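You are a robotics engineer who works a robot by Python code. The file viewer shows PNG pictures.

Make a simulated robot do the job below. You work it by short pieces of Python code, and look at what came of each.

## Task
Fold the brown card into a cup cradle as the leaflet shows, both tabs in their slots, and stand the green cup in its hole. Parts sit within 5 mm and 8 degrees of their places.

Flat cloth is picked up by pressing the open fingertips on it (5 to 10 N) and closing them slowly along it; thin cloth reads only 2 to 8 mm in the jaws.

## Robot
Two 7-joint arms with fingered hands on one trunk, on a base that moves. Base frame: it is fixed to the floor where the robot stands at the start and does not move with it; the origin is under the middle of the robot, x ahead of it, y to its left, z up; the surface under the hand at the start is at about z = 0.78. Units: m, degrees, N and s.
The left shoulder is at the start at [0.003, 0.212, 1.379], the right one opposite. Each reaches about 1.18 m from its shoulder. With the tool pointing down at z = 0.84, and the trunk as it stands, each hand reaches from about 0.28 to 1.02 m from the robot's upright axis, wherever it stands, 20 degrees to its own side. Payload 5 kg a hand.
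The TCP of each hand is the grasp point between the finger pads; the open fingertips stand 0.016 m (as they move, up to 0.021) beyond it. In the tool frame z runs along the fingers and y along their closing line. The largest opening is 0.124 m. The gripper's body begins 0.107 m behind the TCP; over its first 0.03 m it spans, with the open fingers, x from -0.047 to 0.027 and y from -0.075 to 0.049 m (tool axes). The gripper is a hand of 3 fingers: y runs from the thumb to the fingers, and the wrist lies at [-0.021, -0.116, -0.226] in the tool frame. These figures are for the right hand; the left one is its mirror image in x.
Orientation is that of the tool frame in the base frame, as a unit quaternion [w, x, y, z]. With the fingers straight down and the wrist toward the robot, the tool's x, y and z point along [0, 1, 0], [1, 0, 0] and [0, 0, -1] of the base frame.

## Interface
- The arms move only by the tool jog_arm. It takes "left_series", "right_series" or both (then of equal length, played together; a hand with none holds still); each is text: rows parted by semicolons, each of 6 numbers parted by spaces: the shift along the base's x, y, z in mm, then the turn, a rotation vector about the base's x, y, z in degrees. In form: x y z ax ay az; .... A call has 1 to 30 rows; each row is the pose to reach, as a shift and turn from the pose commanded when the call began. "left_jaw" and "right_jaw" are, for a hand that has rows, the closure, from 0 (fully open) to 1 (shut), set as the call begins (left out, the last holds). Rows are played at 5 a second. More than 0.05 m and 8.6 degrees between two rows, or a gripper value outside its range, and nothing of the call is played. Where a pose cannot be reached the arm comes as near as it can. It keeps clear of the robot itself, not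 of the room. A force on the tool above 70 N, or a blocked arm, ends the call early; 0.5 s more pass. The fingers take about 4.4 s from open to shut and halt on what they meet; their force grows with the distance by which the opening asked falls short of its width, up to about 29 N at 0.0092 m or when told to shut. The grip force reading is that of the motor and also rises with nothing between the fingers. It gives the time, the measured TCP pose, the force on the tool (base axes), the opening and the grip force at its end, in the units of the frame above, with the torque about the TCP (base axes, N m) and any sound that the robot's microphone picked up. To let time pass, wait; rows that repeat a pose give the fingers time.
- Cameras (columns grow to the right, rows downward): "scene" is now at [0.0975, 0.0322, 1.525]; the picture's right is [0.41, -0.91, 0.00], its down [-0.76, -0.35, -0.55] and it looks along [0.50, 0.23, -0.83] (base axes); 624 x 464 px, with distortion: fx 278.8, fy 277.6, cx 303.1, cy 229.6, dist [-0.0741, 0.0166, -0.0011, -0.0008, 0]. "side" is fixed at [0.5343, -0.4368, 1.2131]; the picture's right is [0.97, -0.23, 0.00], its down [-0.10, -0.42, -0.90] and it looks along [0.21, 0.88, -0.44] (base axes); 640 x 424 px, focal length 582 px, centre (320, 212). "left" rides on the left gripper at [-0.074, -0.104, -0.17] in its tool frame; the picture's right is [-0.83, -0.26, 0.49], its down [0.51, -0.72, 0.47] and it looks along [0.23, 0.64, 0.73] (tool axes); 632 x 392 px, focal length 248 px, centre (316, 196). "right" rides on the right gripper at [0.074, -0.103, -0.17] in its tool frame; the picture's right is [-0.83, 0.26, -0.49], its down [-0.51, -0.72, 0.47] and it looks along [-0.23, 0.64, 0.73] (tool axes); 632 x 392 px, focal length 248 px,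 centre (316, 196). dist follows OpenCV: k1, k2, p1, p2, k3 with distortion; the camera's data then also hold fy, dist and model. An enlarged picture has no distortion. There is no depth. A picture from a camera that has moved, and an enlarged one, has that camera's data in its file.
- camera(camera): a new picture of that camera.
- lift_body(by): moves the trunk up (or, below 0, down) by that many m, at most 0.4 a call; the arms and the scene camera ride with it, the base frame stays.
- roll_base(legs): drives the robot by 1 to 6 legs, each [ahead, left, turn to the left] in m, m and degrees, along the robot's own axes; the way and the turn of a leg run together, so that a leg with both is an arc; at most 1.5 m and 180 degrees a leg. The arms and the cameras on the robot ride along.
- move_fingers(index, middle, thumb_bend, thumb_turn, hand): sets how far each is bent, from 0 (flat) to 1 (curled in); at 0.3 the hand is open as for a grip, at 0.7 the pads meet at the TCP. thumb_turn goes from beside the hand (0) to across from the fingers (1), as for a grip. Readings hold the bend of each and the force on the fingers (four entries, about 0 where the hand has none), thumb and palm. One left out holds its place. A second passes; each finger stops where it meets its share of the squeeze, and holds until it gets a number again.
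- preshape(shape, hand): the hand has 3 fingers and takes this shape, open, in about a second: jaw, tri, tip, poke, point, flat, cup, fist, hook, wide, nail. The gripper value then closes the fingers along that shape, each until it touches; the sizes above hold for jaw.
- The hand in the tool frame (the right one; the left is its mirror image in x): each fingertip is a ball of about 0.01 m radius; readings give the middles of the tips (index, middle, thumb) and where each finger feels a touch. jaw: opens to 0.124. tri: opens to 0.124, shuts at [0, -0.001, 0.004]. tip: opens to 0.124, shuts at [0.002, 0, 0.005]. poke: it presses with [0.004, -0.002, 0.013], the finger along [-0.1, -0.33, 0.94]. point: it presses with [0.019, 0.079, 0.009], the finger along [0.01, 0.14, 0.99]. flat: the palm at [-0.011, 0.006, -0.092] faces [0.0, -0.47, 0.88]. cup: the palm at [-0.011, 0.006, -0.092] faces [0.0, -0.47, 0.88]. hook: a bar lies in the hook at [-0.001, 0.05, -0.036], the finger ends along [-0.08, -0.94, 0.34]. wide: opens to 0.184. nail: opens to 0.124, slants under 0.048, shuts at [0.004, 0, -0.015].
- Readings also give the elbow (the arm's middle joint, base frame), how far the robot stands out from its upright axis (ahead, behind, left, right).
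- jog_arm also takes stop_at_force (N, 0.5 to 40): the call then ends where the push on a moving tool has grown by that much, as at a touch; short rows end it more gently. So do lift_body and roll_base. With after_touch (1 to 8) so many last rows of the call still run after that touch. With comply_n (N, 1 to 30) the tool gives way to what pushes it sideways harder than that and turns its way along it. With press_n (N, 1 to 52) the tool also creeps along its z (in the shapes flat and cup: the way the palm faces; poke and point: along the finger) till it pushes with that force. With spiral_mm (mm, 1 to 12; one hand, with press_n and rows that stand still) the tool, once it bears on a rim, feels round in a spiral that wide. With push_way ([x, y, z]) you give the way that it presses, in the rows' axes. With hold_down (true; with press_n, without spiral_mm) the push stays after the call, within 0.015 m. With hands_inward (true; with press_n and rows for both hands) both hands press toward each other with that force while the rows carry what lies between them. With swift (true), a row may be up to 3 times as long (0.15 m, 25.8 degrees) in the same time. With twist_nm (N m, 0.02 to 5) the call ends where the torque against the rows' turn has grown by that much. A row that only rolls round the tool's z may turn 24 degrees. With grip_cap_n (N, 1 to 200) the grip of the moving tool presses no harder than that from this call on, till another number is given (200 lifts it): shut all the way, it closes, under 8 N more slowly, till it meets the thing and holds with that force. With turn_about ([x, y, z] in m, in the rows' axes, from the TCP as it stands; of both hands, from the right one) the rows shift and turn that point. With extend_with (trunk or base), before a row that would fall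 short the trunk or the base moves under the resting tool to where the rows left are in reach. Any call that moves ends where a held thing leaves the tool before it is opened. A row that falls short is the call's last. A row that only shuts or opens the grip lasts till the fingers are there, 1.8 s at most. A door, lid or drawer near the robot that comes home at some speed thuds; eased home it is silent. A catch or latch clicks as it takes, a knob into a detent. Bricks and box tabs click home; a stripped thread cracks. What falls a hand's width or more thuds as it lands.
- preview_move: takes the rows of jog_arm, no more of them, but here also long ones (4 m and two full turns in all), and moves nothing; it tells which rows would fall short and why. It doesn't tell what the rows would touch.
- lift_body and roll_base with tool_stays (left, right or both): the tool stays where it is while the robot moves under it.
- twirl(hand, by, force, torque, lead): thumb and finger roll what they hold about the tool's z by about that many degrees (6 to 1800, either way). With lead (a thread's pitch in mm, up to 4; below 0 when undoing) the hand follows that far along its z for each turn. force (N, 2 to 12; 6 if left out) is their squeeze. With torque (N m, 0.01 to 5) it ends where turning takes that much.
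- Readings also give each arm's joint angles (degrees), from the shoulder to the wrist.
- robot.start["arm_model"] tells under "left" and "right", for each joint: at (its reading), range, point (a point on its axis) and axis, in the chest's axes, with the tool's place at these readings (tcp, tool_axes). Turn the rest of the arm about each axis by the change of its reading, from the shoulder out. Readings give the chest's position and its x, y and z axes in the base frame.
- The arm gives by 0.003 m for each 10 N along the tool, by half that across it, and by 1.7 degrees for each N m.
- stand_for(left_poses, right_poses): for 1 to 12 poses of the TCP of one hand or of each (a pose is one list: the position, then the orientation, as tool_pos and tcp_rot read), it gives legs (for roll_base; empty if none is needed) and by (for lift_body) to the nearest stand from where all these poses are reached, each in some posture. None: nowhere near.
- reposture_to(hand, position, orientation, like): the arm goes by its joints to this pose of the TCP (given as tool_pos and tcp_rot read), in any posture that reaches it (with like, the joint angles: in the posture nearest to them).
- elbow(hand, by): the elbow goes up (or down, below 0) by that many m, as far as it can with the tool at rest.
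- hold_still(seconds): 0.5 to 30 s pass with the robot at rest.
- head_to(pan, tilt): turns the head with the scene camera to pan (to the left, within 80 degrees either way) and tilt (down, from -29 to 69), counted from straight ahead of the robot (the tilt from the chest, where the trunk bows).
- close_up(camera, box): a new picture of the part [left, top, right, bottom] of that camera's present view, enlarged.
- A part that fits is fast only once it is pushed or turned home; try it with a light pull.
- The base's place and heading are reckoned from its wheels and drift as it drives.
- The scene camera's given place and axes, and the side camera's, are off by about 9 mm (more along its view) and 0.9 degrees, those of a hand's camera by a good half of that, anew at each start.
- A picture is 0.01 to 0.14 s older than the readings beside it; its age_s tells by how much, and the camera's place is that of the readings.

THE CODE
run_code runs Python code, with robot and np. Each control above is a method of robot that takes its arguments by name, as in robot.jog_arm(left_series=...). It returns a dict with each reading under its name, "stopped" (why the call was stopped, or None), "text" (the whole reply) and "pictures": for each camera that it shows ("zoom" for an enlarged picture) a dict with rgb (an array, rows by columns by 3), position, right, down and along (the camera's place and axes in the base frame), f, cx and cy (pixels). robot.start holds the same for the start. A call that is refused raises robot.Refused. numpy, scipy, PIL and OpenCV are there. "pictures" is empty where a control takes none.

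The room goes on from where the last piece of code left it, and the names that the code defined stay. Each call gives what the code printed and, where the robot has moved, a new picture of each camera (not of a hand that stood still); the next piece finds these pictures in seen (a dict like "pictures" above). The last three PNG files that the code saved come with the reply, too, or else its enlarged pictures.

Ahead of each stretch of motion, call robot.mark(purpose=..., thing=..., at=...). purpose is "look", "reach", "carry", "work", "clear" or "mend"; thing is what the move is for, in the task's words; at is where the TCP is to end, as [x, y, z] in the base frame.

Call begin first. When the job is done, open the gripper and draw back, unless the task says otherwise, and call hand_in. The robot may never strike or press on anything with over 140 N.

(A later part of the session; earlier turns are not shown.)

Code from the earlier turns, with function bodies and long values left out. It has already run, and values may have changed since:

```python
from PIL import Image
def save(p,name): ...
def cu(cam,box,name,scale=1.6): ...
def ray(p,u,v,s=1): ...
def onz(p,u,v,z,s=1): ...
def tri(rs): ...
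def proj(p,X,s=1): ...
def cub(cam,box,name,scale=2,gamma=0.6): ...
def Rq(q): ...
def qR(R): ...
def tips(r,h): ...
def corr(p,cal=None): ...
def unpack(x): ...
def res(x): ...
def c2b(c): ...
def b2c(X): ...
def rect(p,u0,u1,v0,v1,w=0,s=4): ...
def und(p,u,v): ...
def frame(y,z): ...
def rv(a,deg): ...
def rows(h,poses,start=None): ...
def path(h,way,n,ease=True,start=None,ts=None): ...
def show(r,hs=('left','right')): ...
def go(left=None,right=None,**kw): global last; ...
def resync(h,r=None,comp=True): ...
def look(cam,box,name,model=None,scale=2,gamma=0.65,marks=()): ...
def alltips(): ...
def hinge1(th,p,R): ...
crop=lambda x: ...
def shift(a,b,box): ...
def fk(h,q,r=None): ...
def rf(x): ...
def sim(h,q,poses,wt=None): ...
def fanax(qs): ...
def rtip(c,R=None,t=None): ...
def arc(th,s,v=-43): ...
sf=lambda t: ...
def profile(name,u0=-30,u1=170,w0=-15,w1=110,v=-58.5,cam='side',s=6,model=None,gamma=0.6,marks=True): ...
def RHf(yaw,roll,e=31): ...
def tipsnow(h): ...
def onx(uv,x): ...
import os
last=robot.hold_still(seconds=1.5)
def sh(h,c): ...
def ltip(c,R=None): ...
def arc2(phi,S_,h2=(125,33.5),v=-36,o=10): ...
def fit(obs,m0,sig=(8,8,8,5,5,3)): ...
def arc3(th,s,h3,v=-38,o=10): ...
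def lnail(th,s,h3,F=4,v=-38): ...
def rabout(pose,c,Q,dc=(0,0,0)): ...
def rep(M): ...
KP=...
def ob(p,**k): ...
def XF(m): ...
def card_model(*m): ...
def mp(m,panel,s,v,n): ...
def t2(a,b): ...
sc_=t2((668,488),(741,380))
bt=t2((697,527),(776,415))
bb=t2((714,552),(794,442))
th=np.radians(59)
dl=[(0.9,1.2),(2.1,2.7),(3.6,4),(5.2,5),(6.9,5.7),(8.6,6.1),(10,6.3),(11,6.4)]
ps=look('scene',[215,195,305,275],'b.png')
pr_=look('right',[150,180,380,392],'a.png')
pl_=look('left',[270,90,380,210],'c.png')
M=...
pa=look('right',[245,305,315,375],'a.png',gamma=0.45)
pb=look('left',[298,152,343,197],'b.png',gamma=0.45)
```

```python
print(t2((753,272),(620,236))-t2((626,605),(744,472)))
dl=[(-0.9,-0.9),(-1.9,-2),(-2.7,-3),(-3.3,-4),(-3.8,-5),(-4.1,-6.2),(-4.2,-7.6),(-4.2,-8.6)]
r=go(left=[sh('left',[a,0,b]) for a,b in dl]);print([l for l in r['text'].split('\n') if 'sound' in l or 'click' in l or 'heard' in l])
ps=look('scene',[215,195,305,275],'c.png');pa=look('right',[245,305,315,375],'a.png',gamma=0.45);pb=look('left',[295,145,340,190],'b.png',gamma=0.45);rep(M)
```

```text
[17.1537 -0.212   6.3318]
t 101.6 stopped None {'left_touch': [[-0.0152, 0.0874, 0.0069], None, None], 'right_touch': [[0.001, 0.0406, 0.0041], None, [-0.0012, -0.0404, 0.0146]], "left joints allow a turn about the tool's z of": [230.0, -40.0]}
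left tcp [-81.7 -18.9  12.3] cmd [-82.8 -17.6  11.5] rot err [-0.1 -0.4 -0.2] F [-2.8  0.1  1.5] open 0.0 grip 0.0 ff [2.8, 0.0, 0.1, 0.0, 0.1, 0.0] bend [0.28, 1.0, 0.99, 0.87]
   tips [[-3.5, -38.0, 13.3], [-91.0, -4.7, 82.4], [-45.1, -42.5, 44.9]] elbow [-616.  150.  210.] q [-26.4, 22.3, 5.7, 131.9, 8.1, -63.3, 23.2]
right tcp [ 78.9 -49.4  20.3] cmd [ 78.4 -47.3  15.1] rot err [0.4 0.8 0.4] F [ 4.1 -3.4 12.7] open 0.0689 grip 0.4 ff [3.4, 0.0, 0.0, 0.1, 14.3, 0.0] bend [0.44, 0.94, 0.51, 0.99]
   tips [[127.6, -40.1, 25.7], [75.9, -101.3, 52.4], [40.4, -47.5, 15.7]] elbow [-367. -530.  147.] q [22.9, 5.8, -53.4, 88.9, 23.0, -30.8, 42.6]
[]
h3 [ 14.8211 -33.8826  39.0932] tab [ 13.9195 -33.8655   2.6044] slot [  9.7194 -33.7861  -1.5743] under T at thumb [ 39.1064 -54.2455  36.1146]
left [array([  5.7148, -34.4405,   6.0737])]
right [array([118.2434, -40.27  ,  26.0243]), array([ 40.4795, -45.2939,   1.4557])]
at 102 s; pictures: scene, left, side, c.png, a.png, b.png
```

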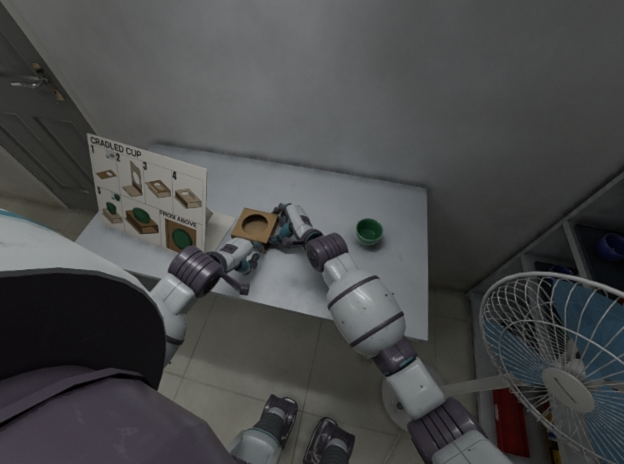

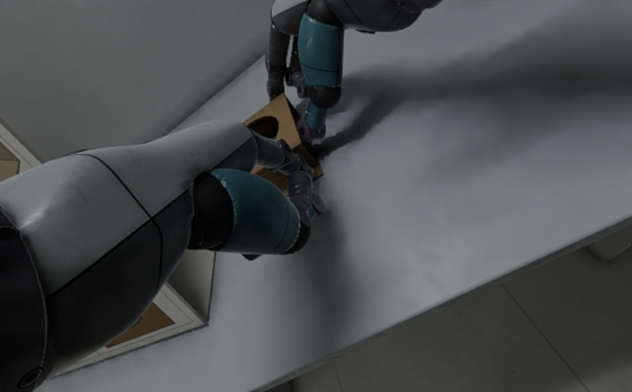

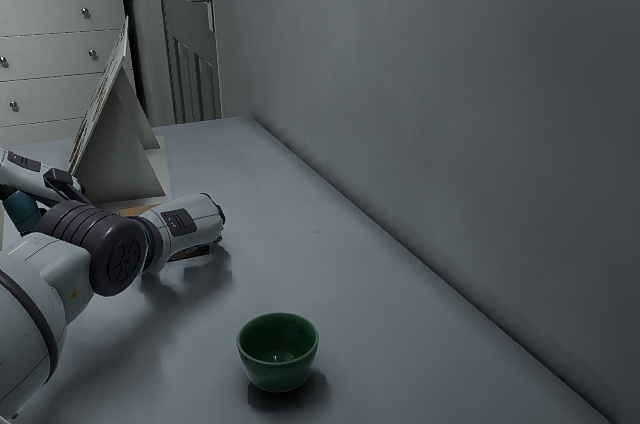

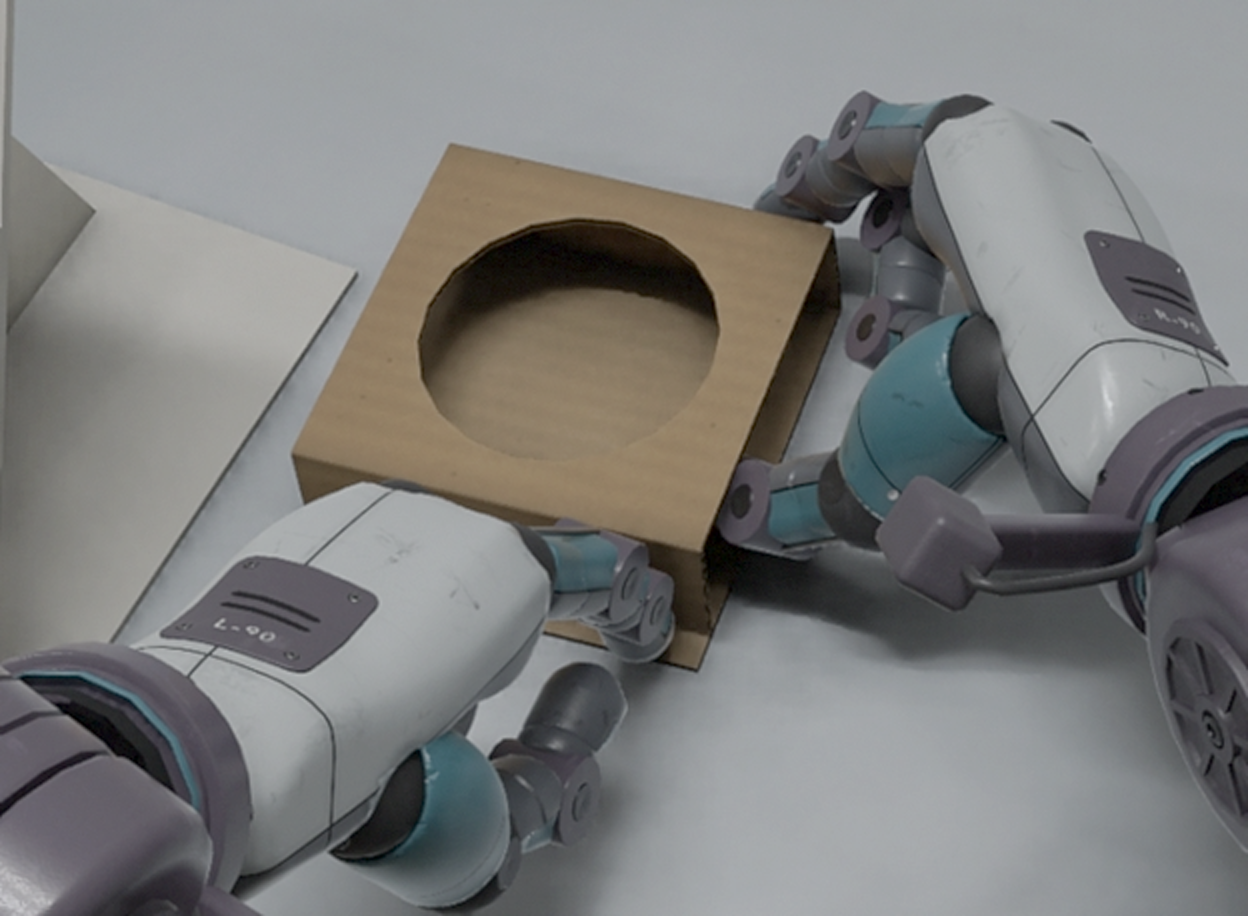

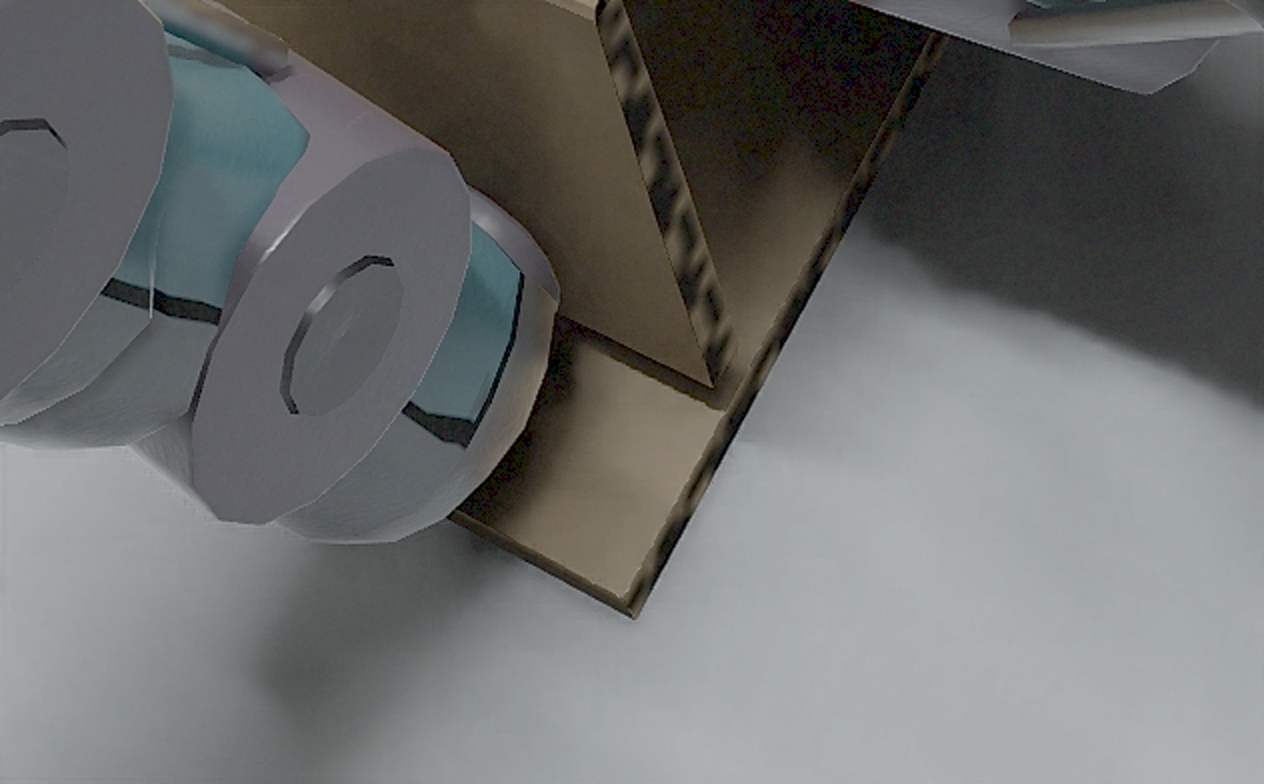

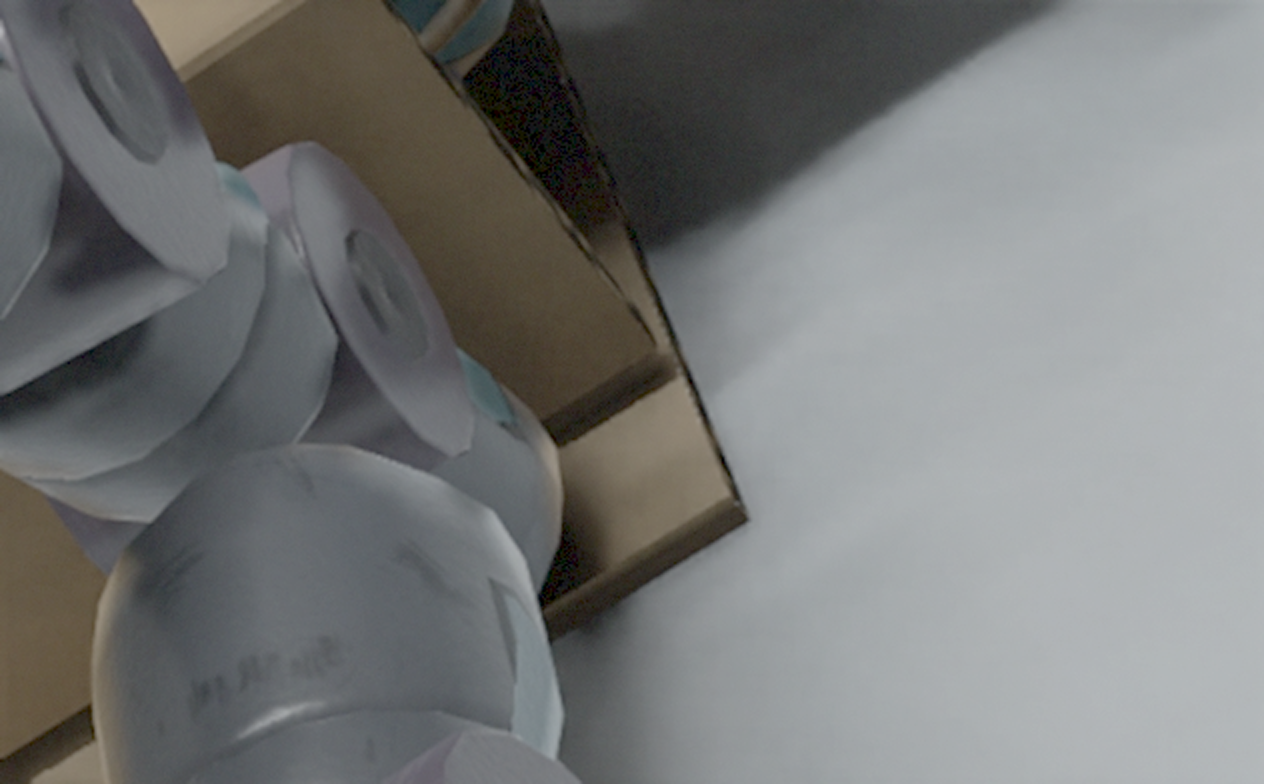

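```python
a=t2((712,388),(655,346)); b=t2((627,600),(731,497))
print(a,b,a-b)
```

```text
[  7.6252 -53.6479   0.159 ] [ -3.3085 -53.3808  -3.6203] [10.9337 -0.267   3.7793]
at 102 s; pictures: none, as the robot has not moved
```

```python
pa=look('right',[150,180,380,392],'a.png')
pb=look('left',[250,70,400,220],'b.png')
pc=look('scene',[215,195,305,275],'c.png')
show(last)
```

```text
t 101.6 stopped None {'left_touch': [[-0.0152, 0.0874, 0.0069], None, None], 'right_touch': [[0.001, 0.0406, 0.0041], None, [-0.0012, -0.0404, 0.0146]], "left joints allow a turn about the tool's z of": [230.0, -40.0]}
left tcp [-81.7 -18.9  12.3] cmd [-82.8 -17.6  11.5] rot err [-0.1 -0.4 -0.2] F [-2.8  0.1  1.5] open 0.0 grip 0.0 ff [2.8, 0.0, 0.1, 0.0, 0.1, 0.0] bend [0.28, 1.0, 0.99, 0.87]
   tips [[-3.5, -38.0, 13.3], [-91.0, -4.7, 82.4], [-45.1, -42.5, 44.9]] elbow [-616.  150.  210.] q [-26.4, 22.3, 5.7, 131.9, 8.1, -63.3, 23.2]
right tcp [ 78.9 -49.4  20.3] cmd [ 78.4 -47.3  15.1] rot err [0.4 0.8 0.4] F [ 4.1 -3.4 12.7] open 0.0689 grip 0.4 ff [3.4, 0.0, 0.0, 0.1, 14.3, 0.0] bend [0.44, 0.94, 0.51, 0.99]
   tips [[127.6, -40.1, 25.7], [75.9, -101.3, 52.4], [40.4, -47.5, 15.7]] elbow [-367. -530.  147.] q [22.9, 5.8, -53.4, 88.9, 23.0, -30.8, 42.6]
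at 102 s; pictures: a.png, b.png, c.png
```

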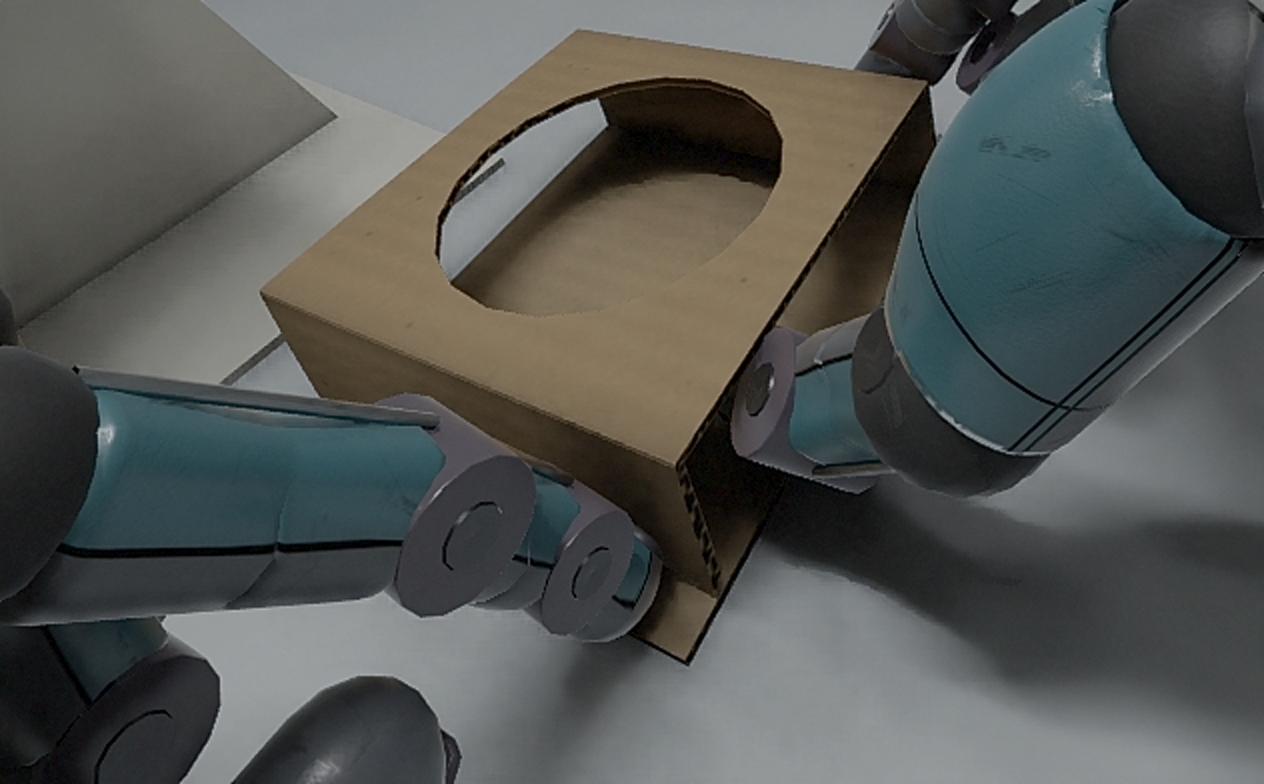

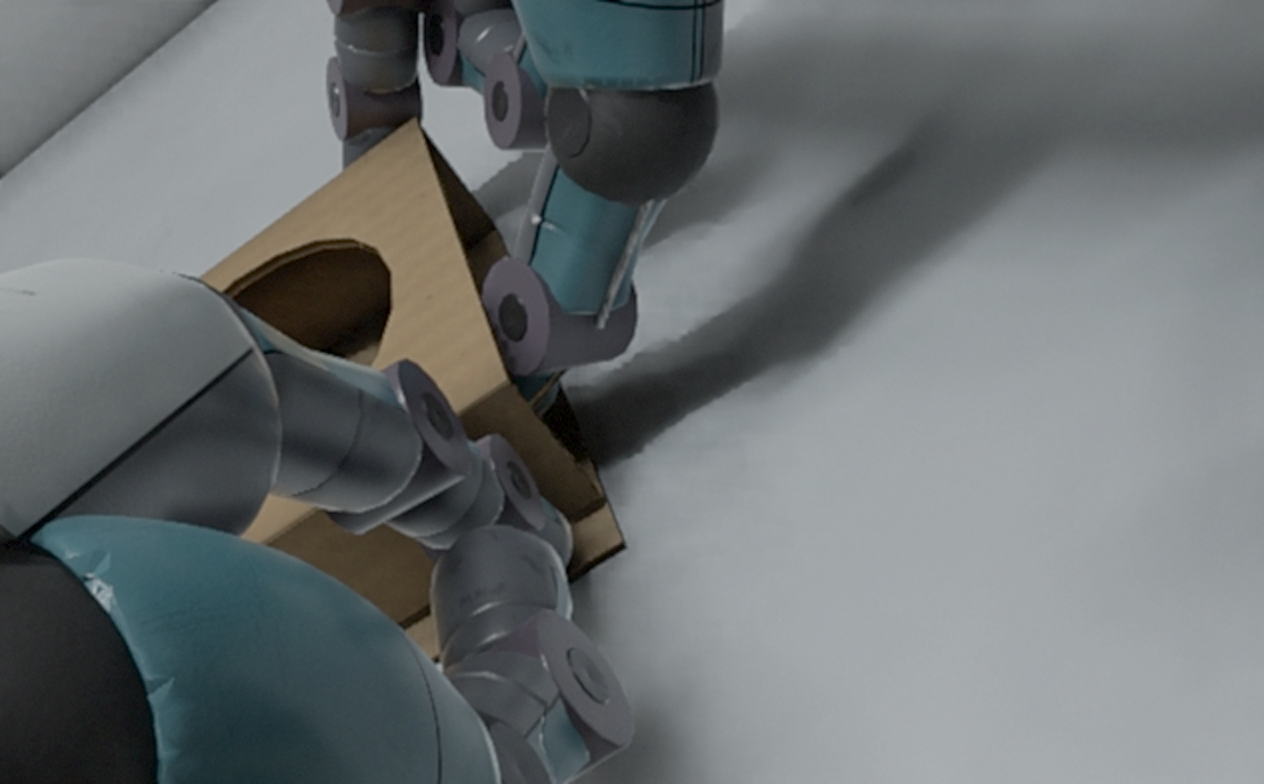

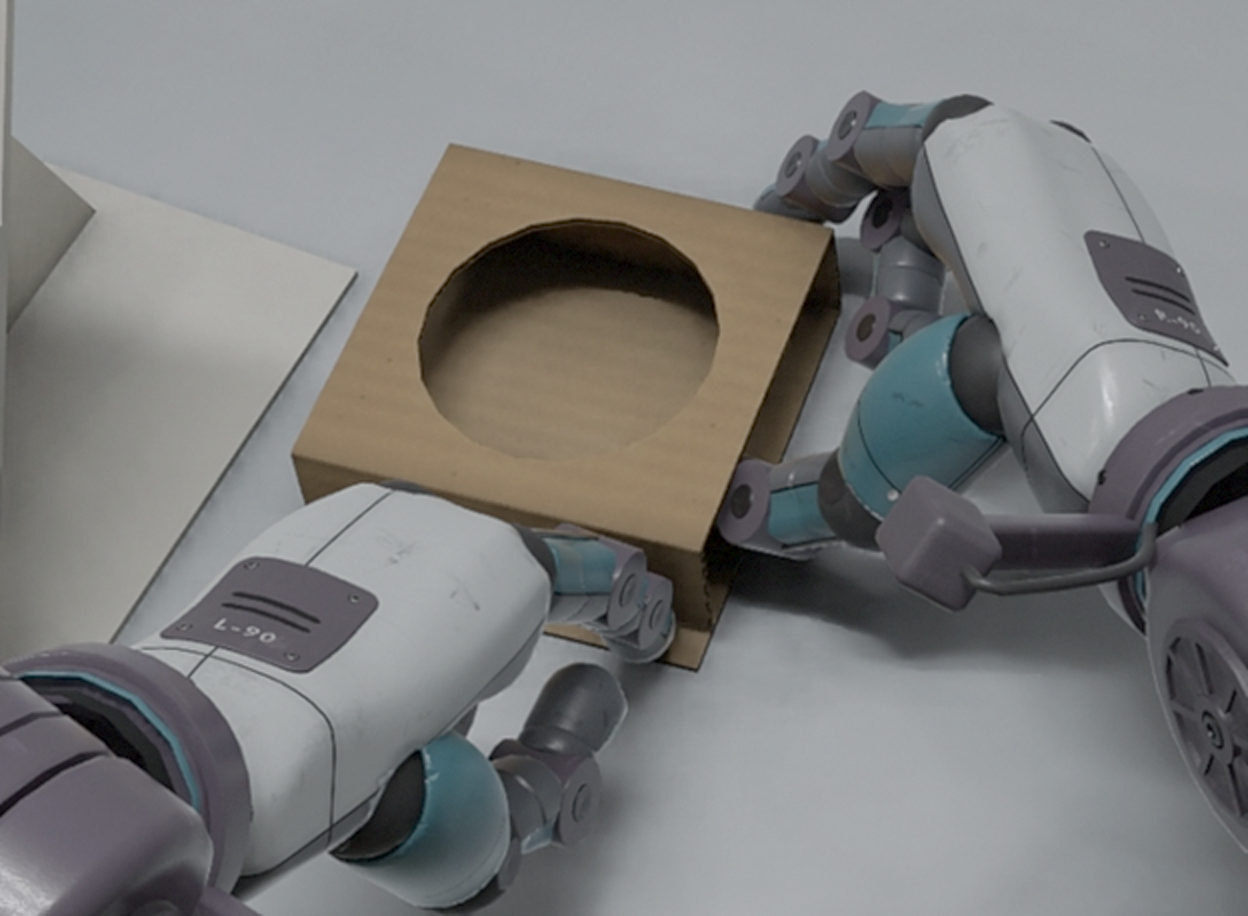

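```python
print(pa['f'],pa['cx'],pa['cy'],pb['f'],pb['cx'],pb['cy'])
def boxfor(cam,X,hw,hh=None):
    p=robot.camera(camera=cam)['pictures'][cam];p['cam']=cam;p=corr(p)
    q=proj(p,X,1);hh=hh or hw*0.62
    H_,W_=p['rgb'].shape[:2]
    return [int(max(q[0]-hw,0)),int(max(q[1]-hh,0)),int(min(q[0]+hw,W_)),int(min(q[1]+hh,H_))]
pa2=look('right',boxfor('right',c2b([8,-53,8]),50),'a.png',gamma=0.5)
pb2=look('left',boxfor('left',c2b([8,-30,5]),50),'b.png',gamma=0.5)
pc2=look('scene',[245,235,290,268],'c.png',gamma=0.5)
```

```text
459.0 410.3 29.6 648.7 292.5 329.3
at 102 s; pictures: a.png, b.png, c.png
```

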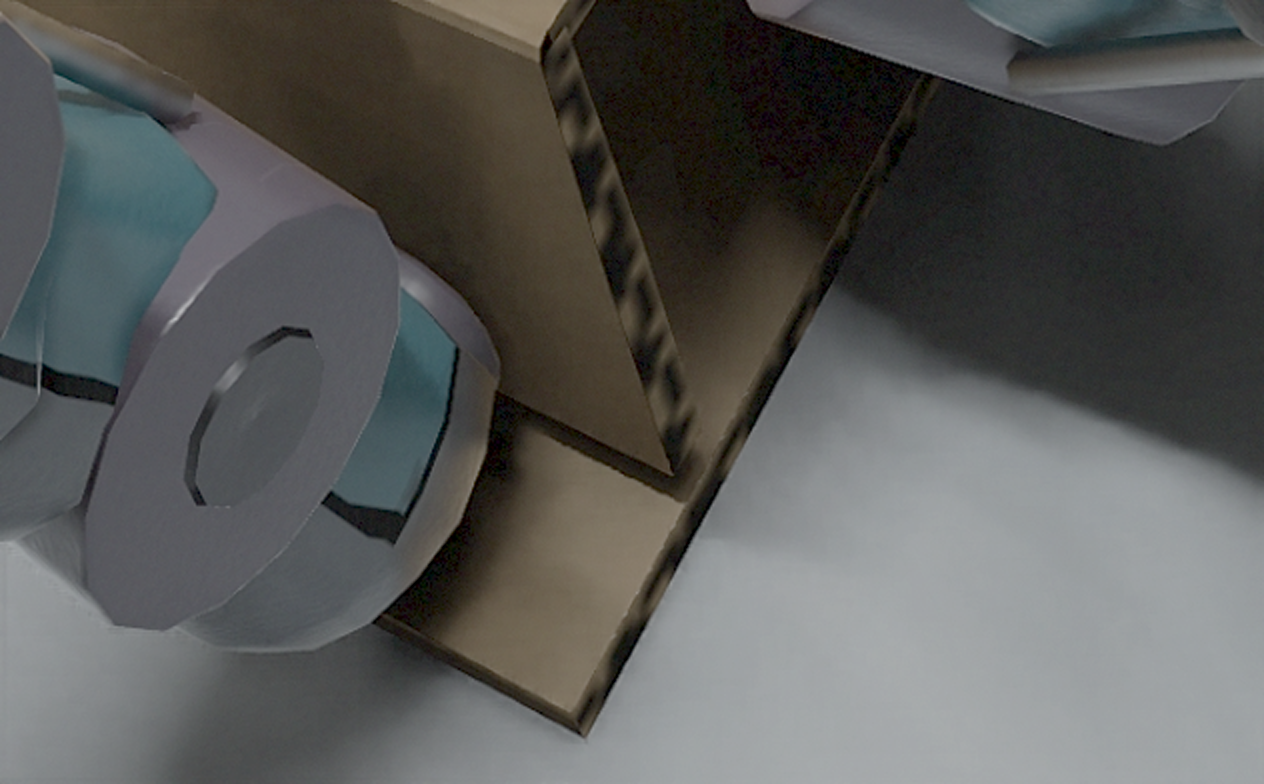

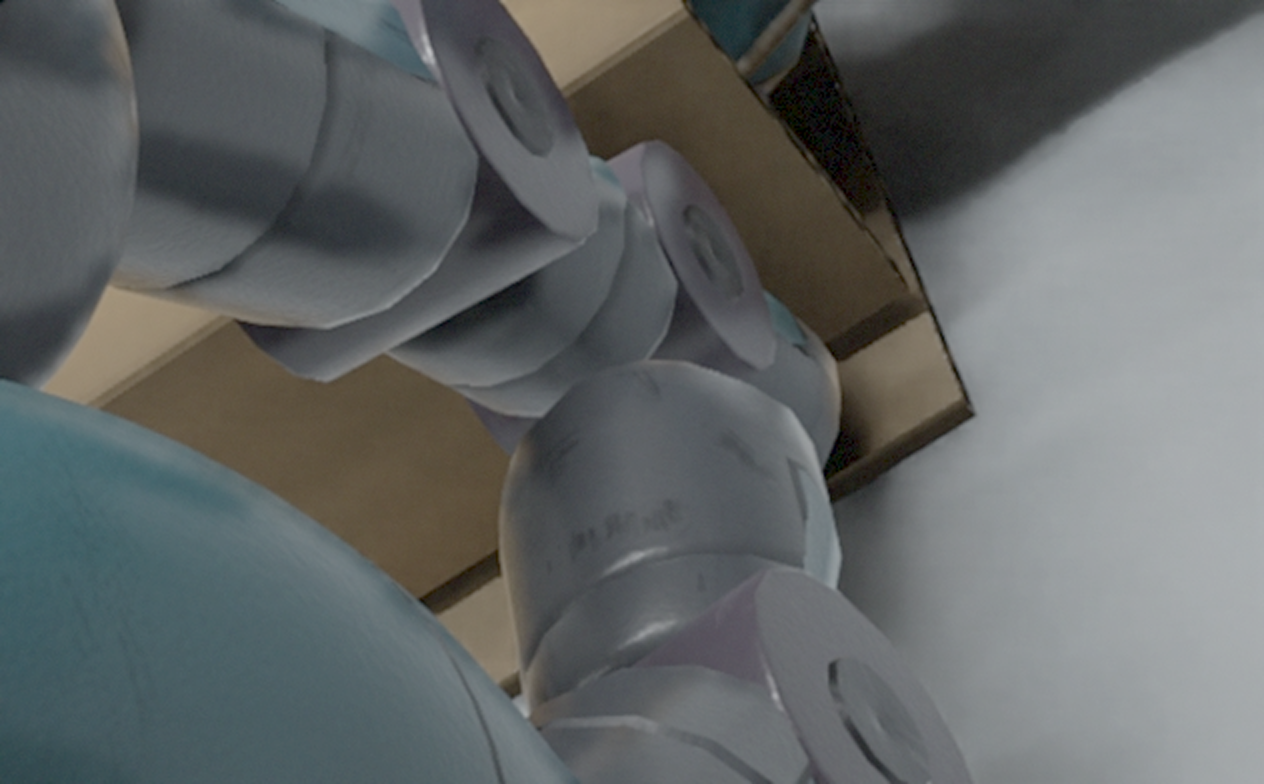

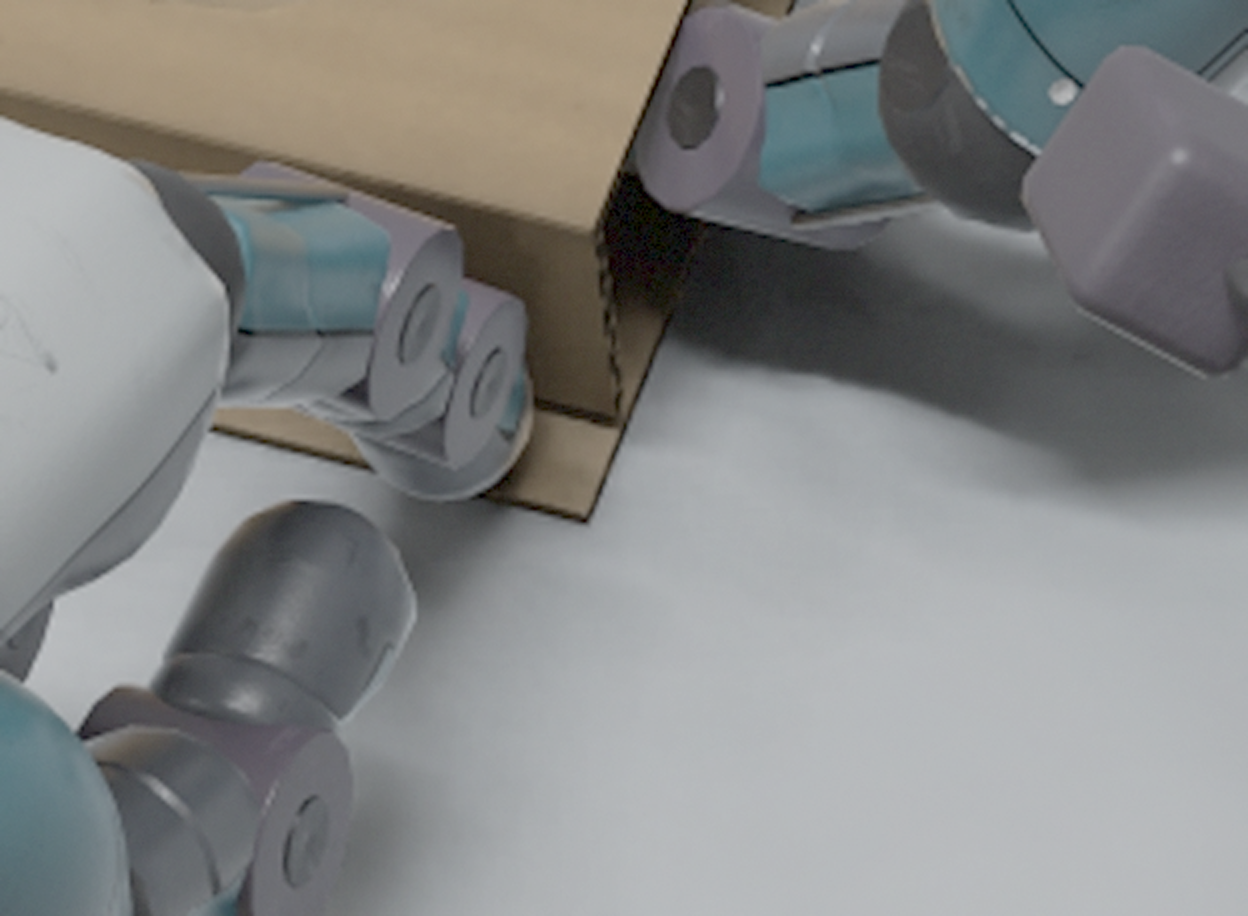

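```python
def t3(p,a,q,b): X,er=tri([ray(p,*a,2),ray(q,*b,2)]);return b2c(X),np.round(er,2)
s_,e1=t3(pa2,(672,475),pb2,(910,291)); b_,e2=t3(pa2,(576,714),pb2,(966,399)); bb_,e3=t3(pa2,(585,737),pb2,(974,415))
print(s_,e1,b_,e2,bb_,e3,s_-b_,b_-bb_)
h3_,e=t3(pa,(677,465),pb,(510,381));print('h3',h3_,e)
h2_,e=t3(pa,(926,81),pb,(416,118));print('h2',h2_,e)
```

```text
[  7.7304 -53.591   -0.1532] [0.96 0.96] [ -3.283  -53.4502  -3.7366] [1.02 1.02] [ -3.3897 -53.2545  -5.9136] [0.83 0.83] [11.0134 -0.1408  3.5834] [ 0.1068 -0.1957  2.177 ]
h3 [ 11.5458 -53.7308  34.0575] [0.97 0.97]
h2 [121.2518 -56.3272  33.7466] [1.21 1.21]
at 102 s; pictures: none, as the robot has not moved
```

```python
tg=sh('left',[2.2,0,-2.6])
robot.mark(purpose='work',thing='brown card: tabs into their slots',at=tg[0].tolist())
r=go(left=[sh('left',[0.8,0,-0.4]),sh('left',[1.5,0,-1.0]),sh('left',[2.0,0,-1.8]),tg,tg])
pa2=look('right',boxfor('right',c2b([8,-53,8]),50),'a.png',gamma=0.5)
pb2=look('left',boxfor('left',c2b([8,-30,5]),50),'b.png',gamma=0.5)
```

```text
t 103.0 stopped None {'left_touch': [[-0.0164, 0.0842, 0.0009], None, None], 'right_touch': [[0.0012, 0.0411, 0.0039], None, [-0.0007, -0.0401, 0.0146]], "left joints allow a turn about the tool's z of": [230.0, -40.0], 'heard': 'click, click'}
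left tcp [-81.2 -18.3   9.3] cmd [-80.6 -17.6   8.9] rot err [-0.1 -0.4 -0.2] F [-3.9 -0.3  1.6] open 0.1191 grip 0.1 ff [4.9, 0.0, 0.0, 0.1, 0.1, 0.0] bend [0.29, 1.0, 0.99, 0.87]
   tips [[-4.0, -38.3, 10.2], [-90.5, -4.1, 79.4], [-44.6, -41.9, 41.9]] elbow [-614.  147.  207.] q [-26.1, 22.2, 5.5, 131.4, 8.1, -63.0, 23.1]
right tcp [ 78.9 -49.3  20.3] cmd [ 78.4 -47.3  15.1] rot err [0.4 0.8 0.4] F [ 3.4 -2.8 11.4] open 0.0689 grip 0.5 ff [3.7, 0.1, 0.0, 0.1, 13.7, 0.0] bend [0.44, 0.94, 0.51, 0.99]
   tips [[127.7, -40.0, 25.7], [75.9, -101.2, 52.4], [40.4, -47.4, 15.7]] elbow [-367. -530.  147.] q [22.9, 5.7, -53.4, 88.9, 23.0, -30.8, 42.6]
at 103 s; pictures: scene, left, side, a.png, b.png
```

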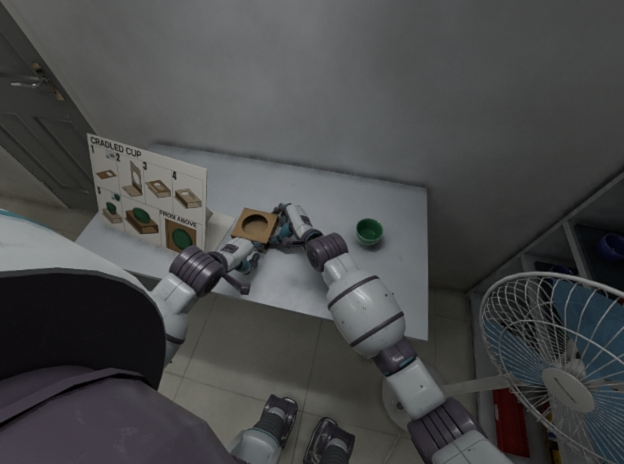

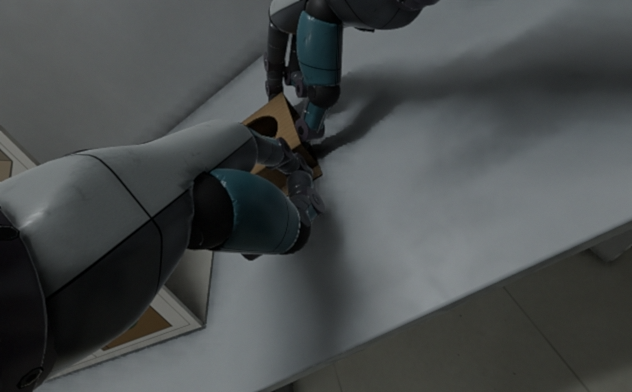

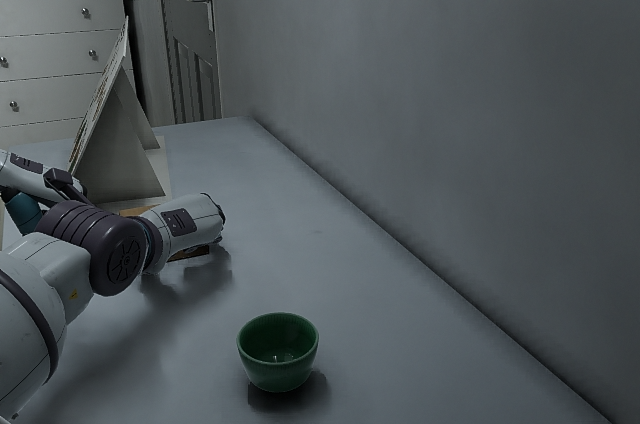

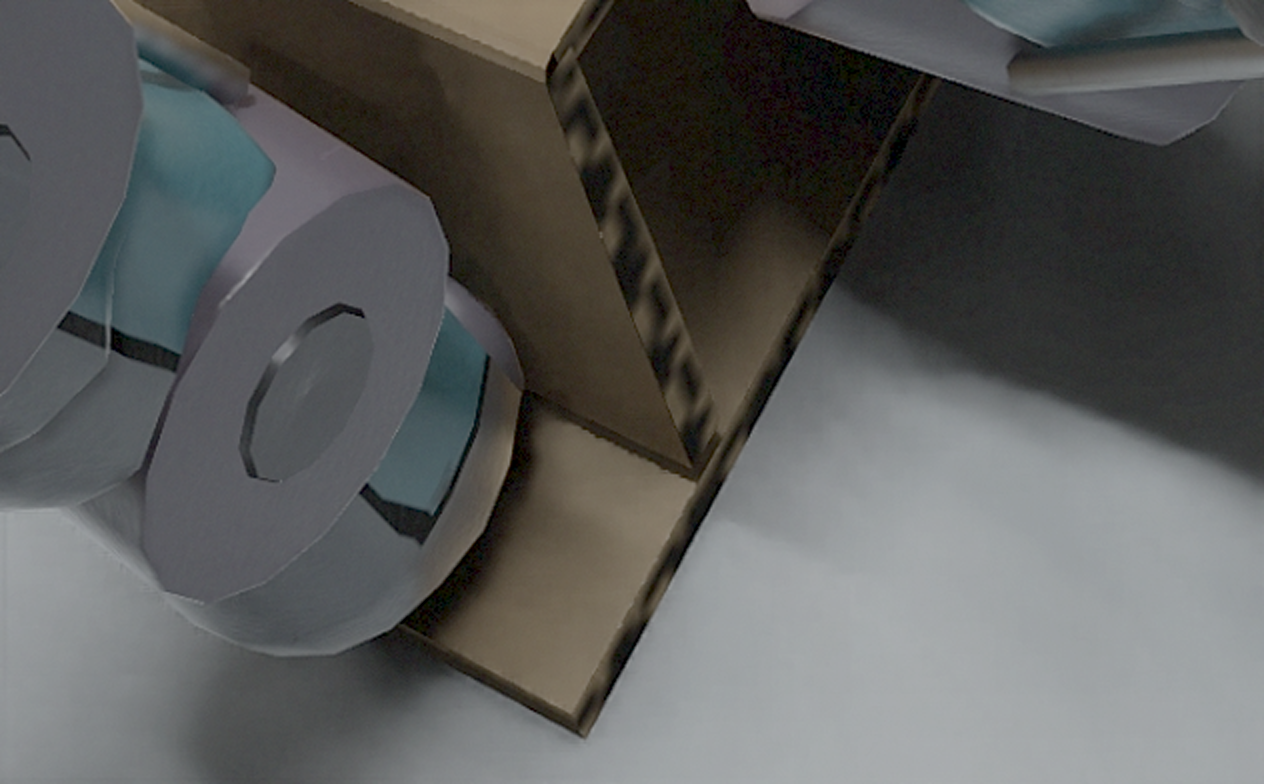

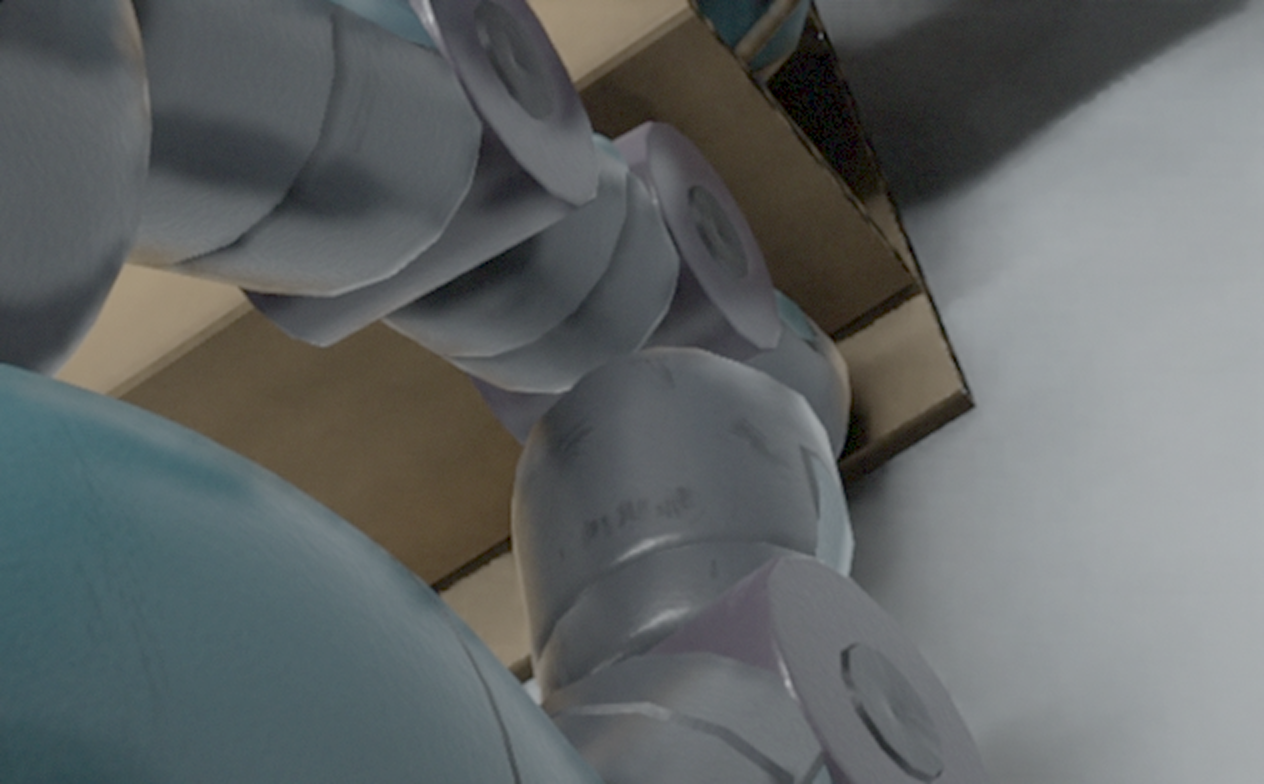

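```python
s_,e1=t3(pa2,(694,467),pb2,(915,281)); b_,e2=t3(pa2,(576,714),pb2,(966,390))
print(s_,e1,b_,e2,s_-b_)
h3_,e=t3(pa2,(546,80),pb2,(696,16));print(h3_,e,h3_-b_)
pa=look('right',[150,180,380,392],'a.png')
pc=look('scene',[215,195,305,275],'c.png')
pl=look('scene',[85,130,215,260],'b.png')
print(KP)
```

```text
[  8.7301 -54.1601  -0.4939] [0.87 0.87] [ -3.5207 -53.8802  -2.5392] [0.98 0.98] [12.2508 -0.2799  2.0453]
[ 10.4601 -54.1464  33.6405] [0.69 0.69] [13.9808 -0.2662 36.1797]
{'sR': (3, 33.5, -57.9, -1.5), 'sL': (3, 33.5, 57.9, -1.5), 'h2L': (2, 0, 57.9, -1.5), 'h2R': (2, 0, -57.9, -1.5), 'h3L': (3, 0, 57.9, -1.5), 'h3R': (3, 0, -57.9, -1.5), 'bR': (0, 0, -57.9, 1.5), 'bL': (0, 0, 57.9, 1.5), 'h1L': (0, 122.9, 57.9, 1.5), 'h1R': (0, 122.9, -57.9, 1.5)}
at 103 s; pictures: a.png, c.png, b.png
```

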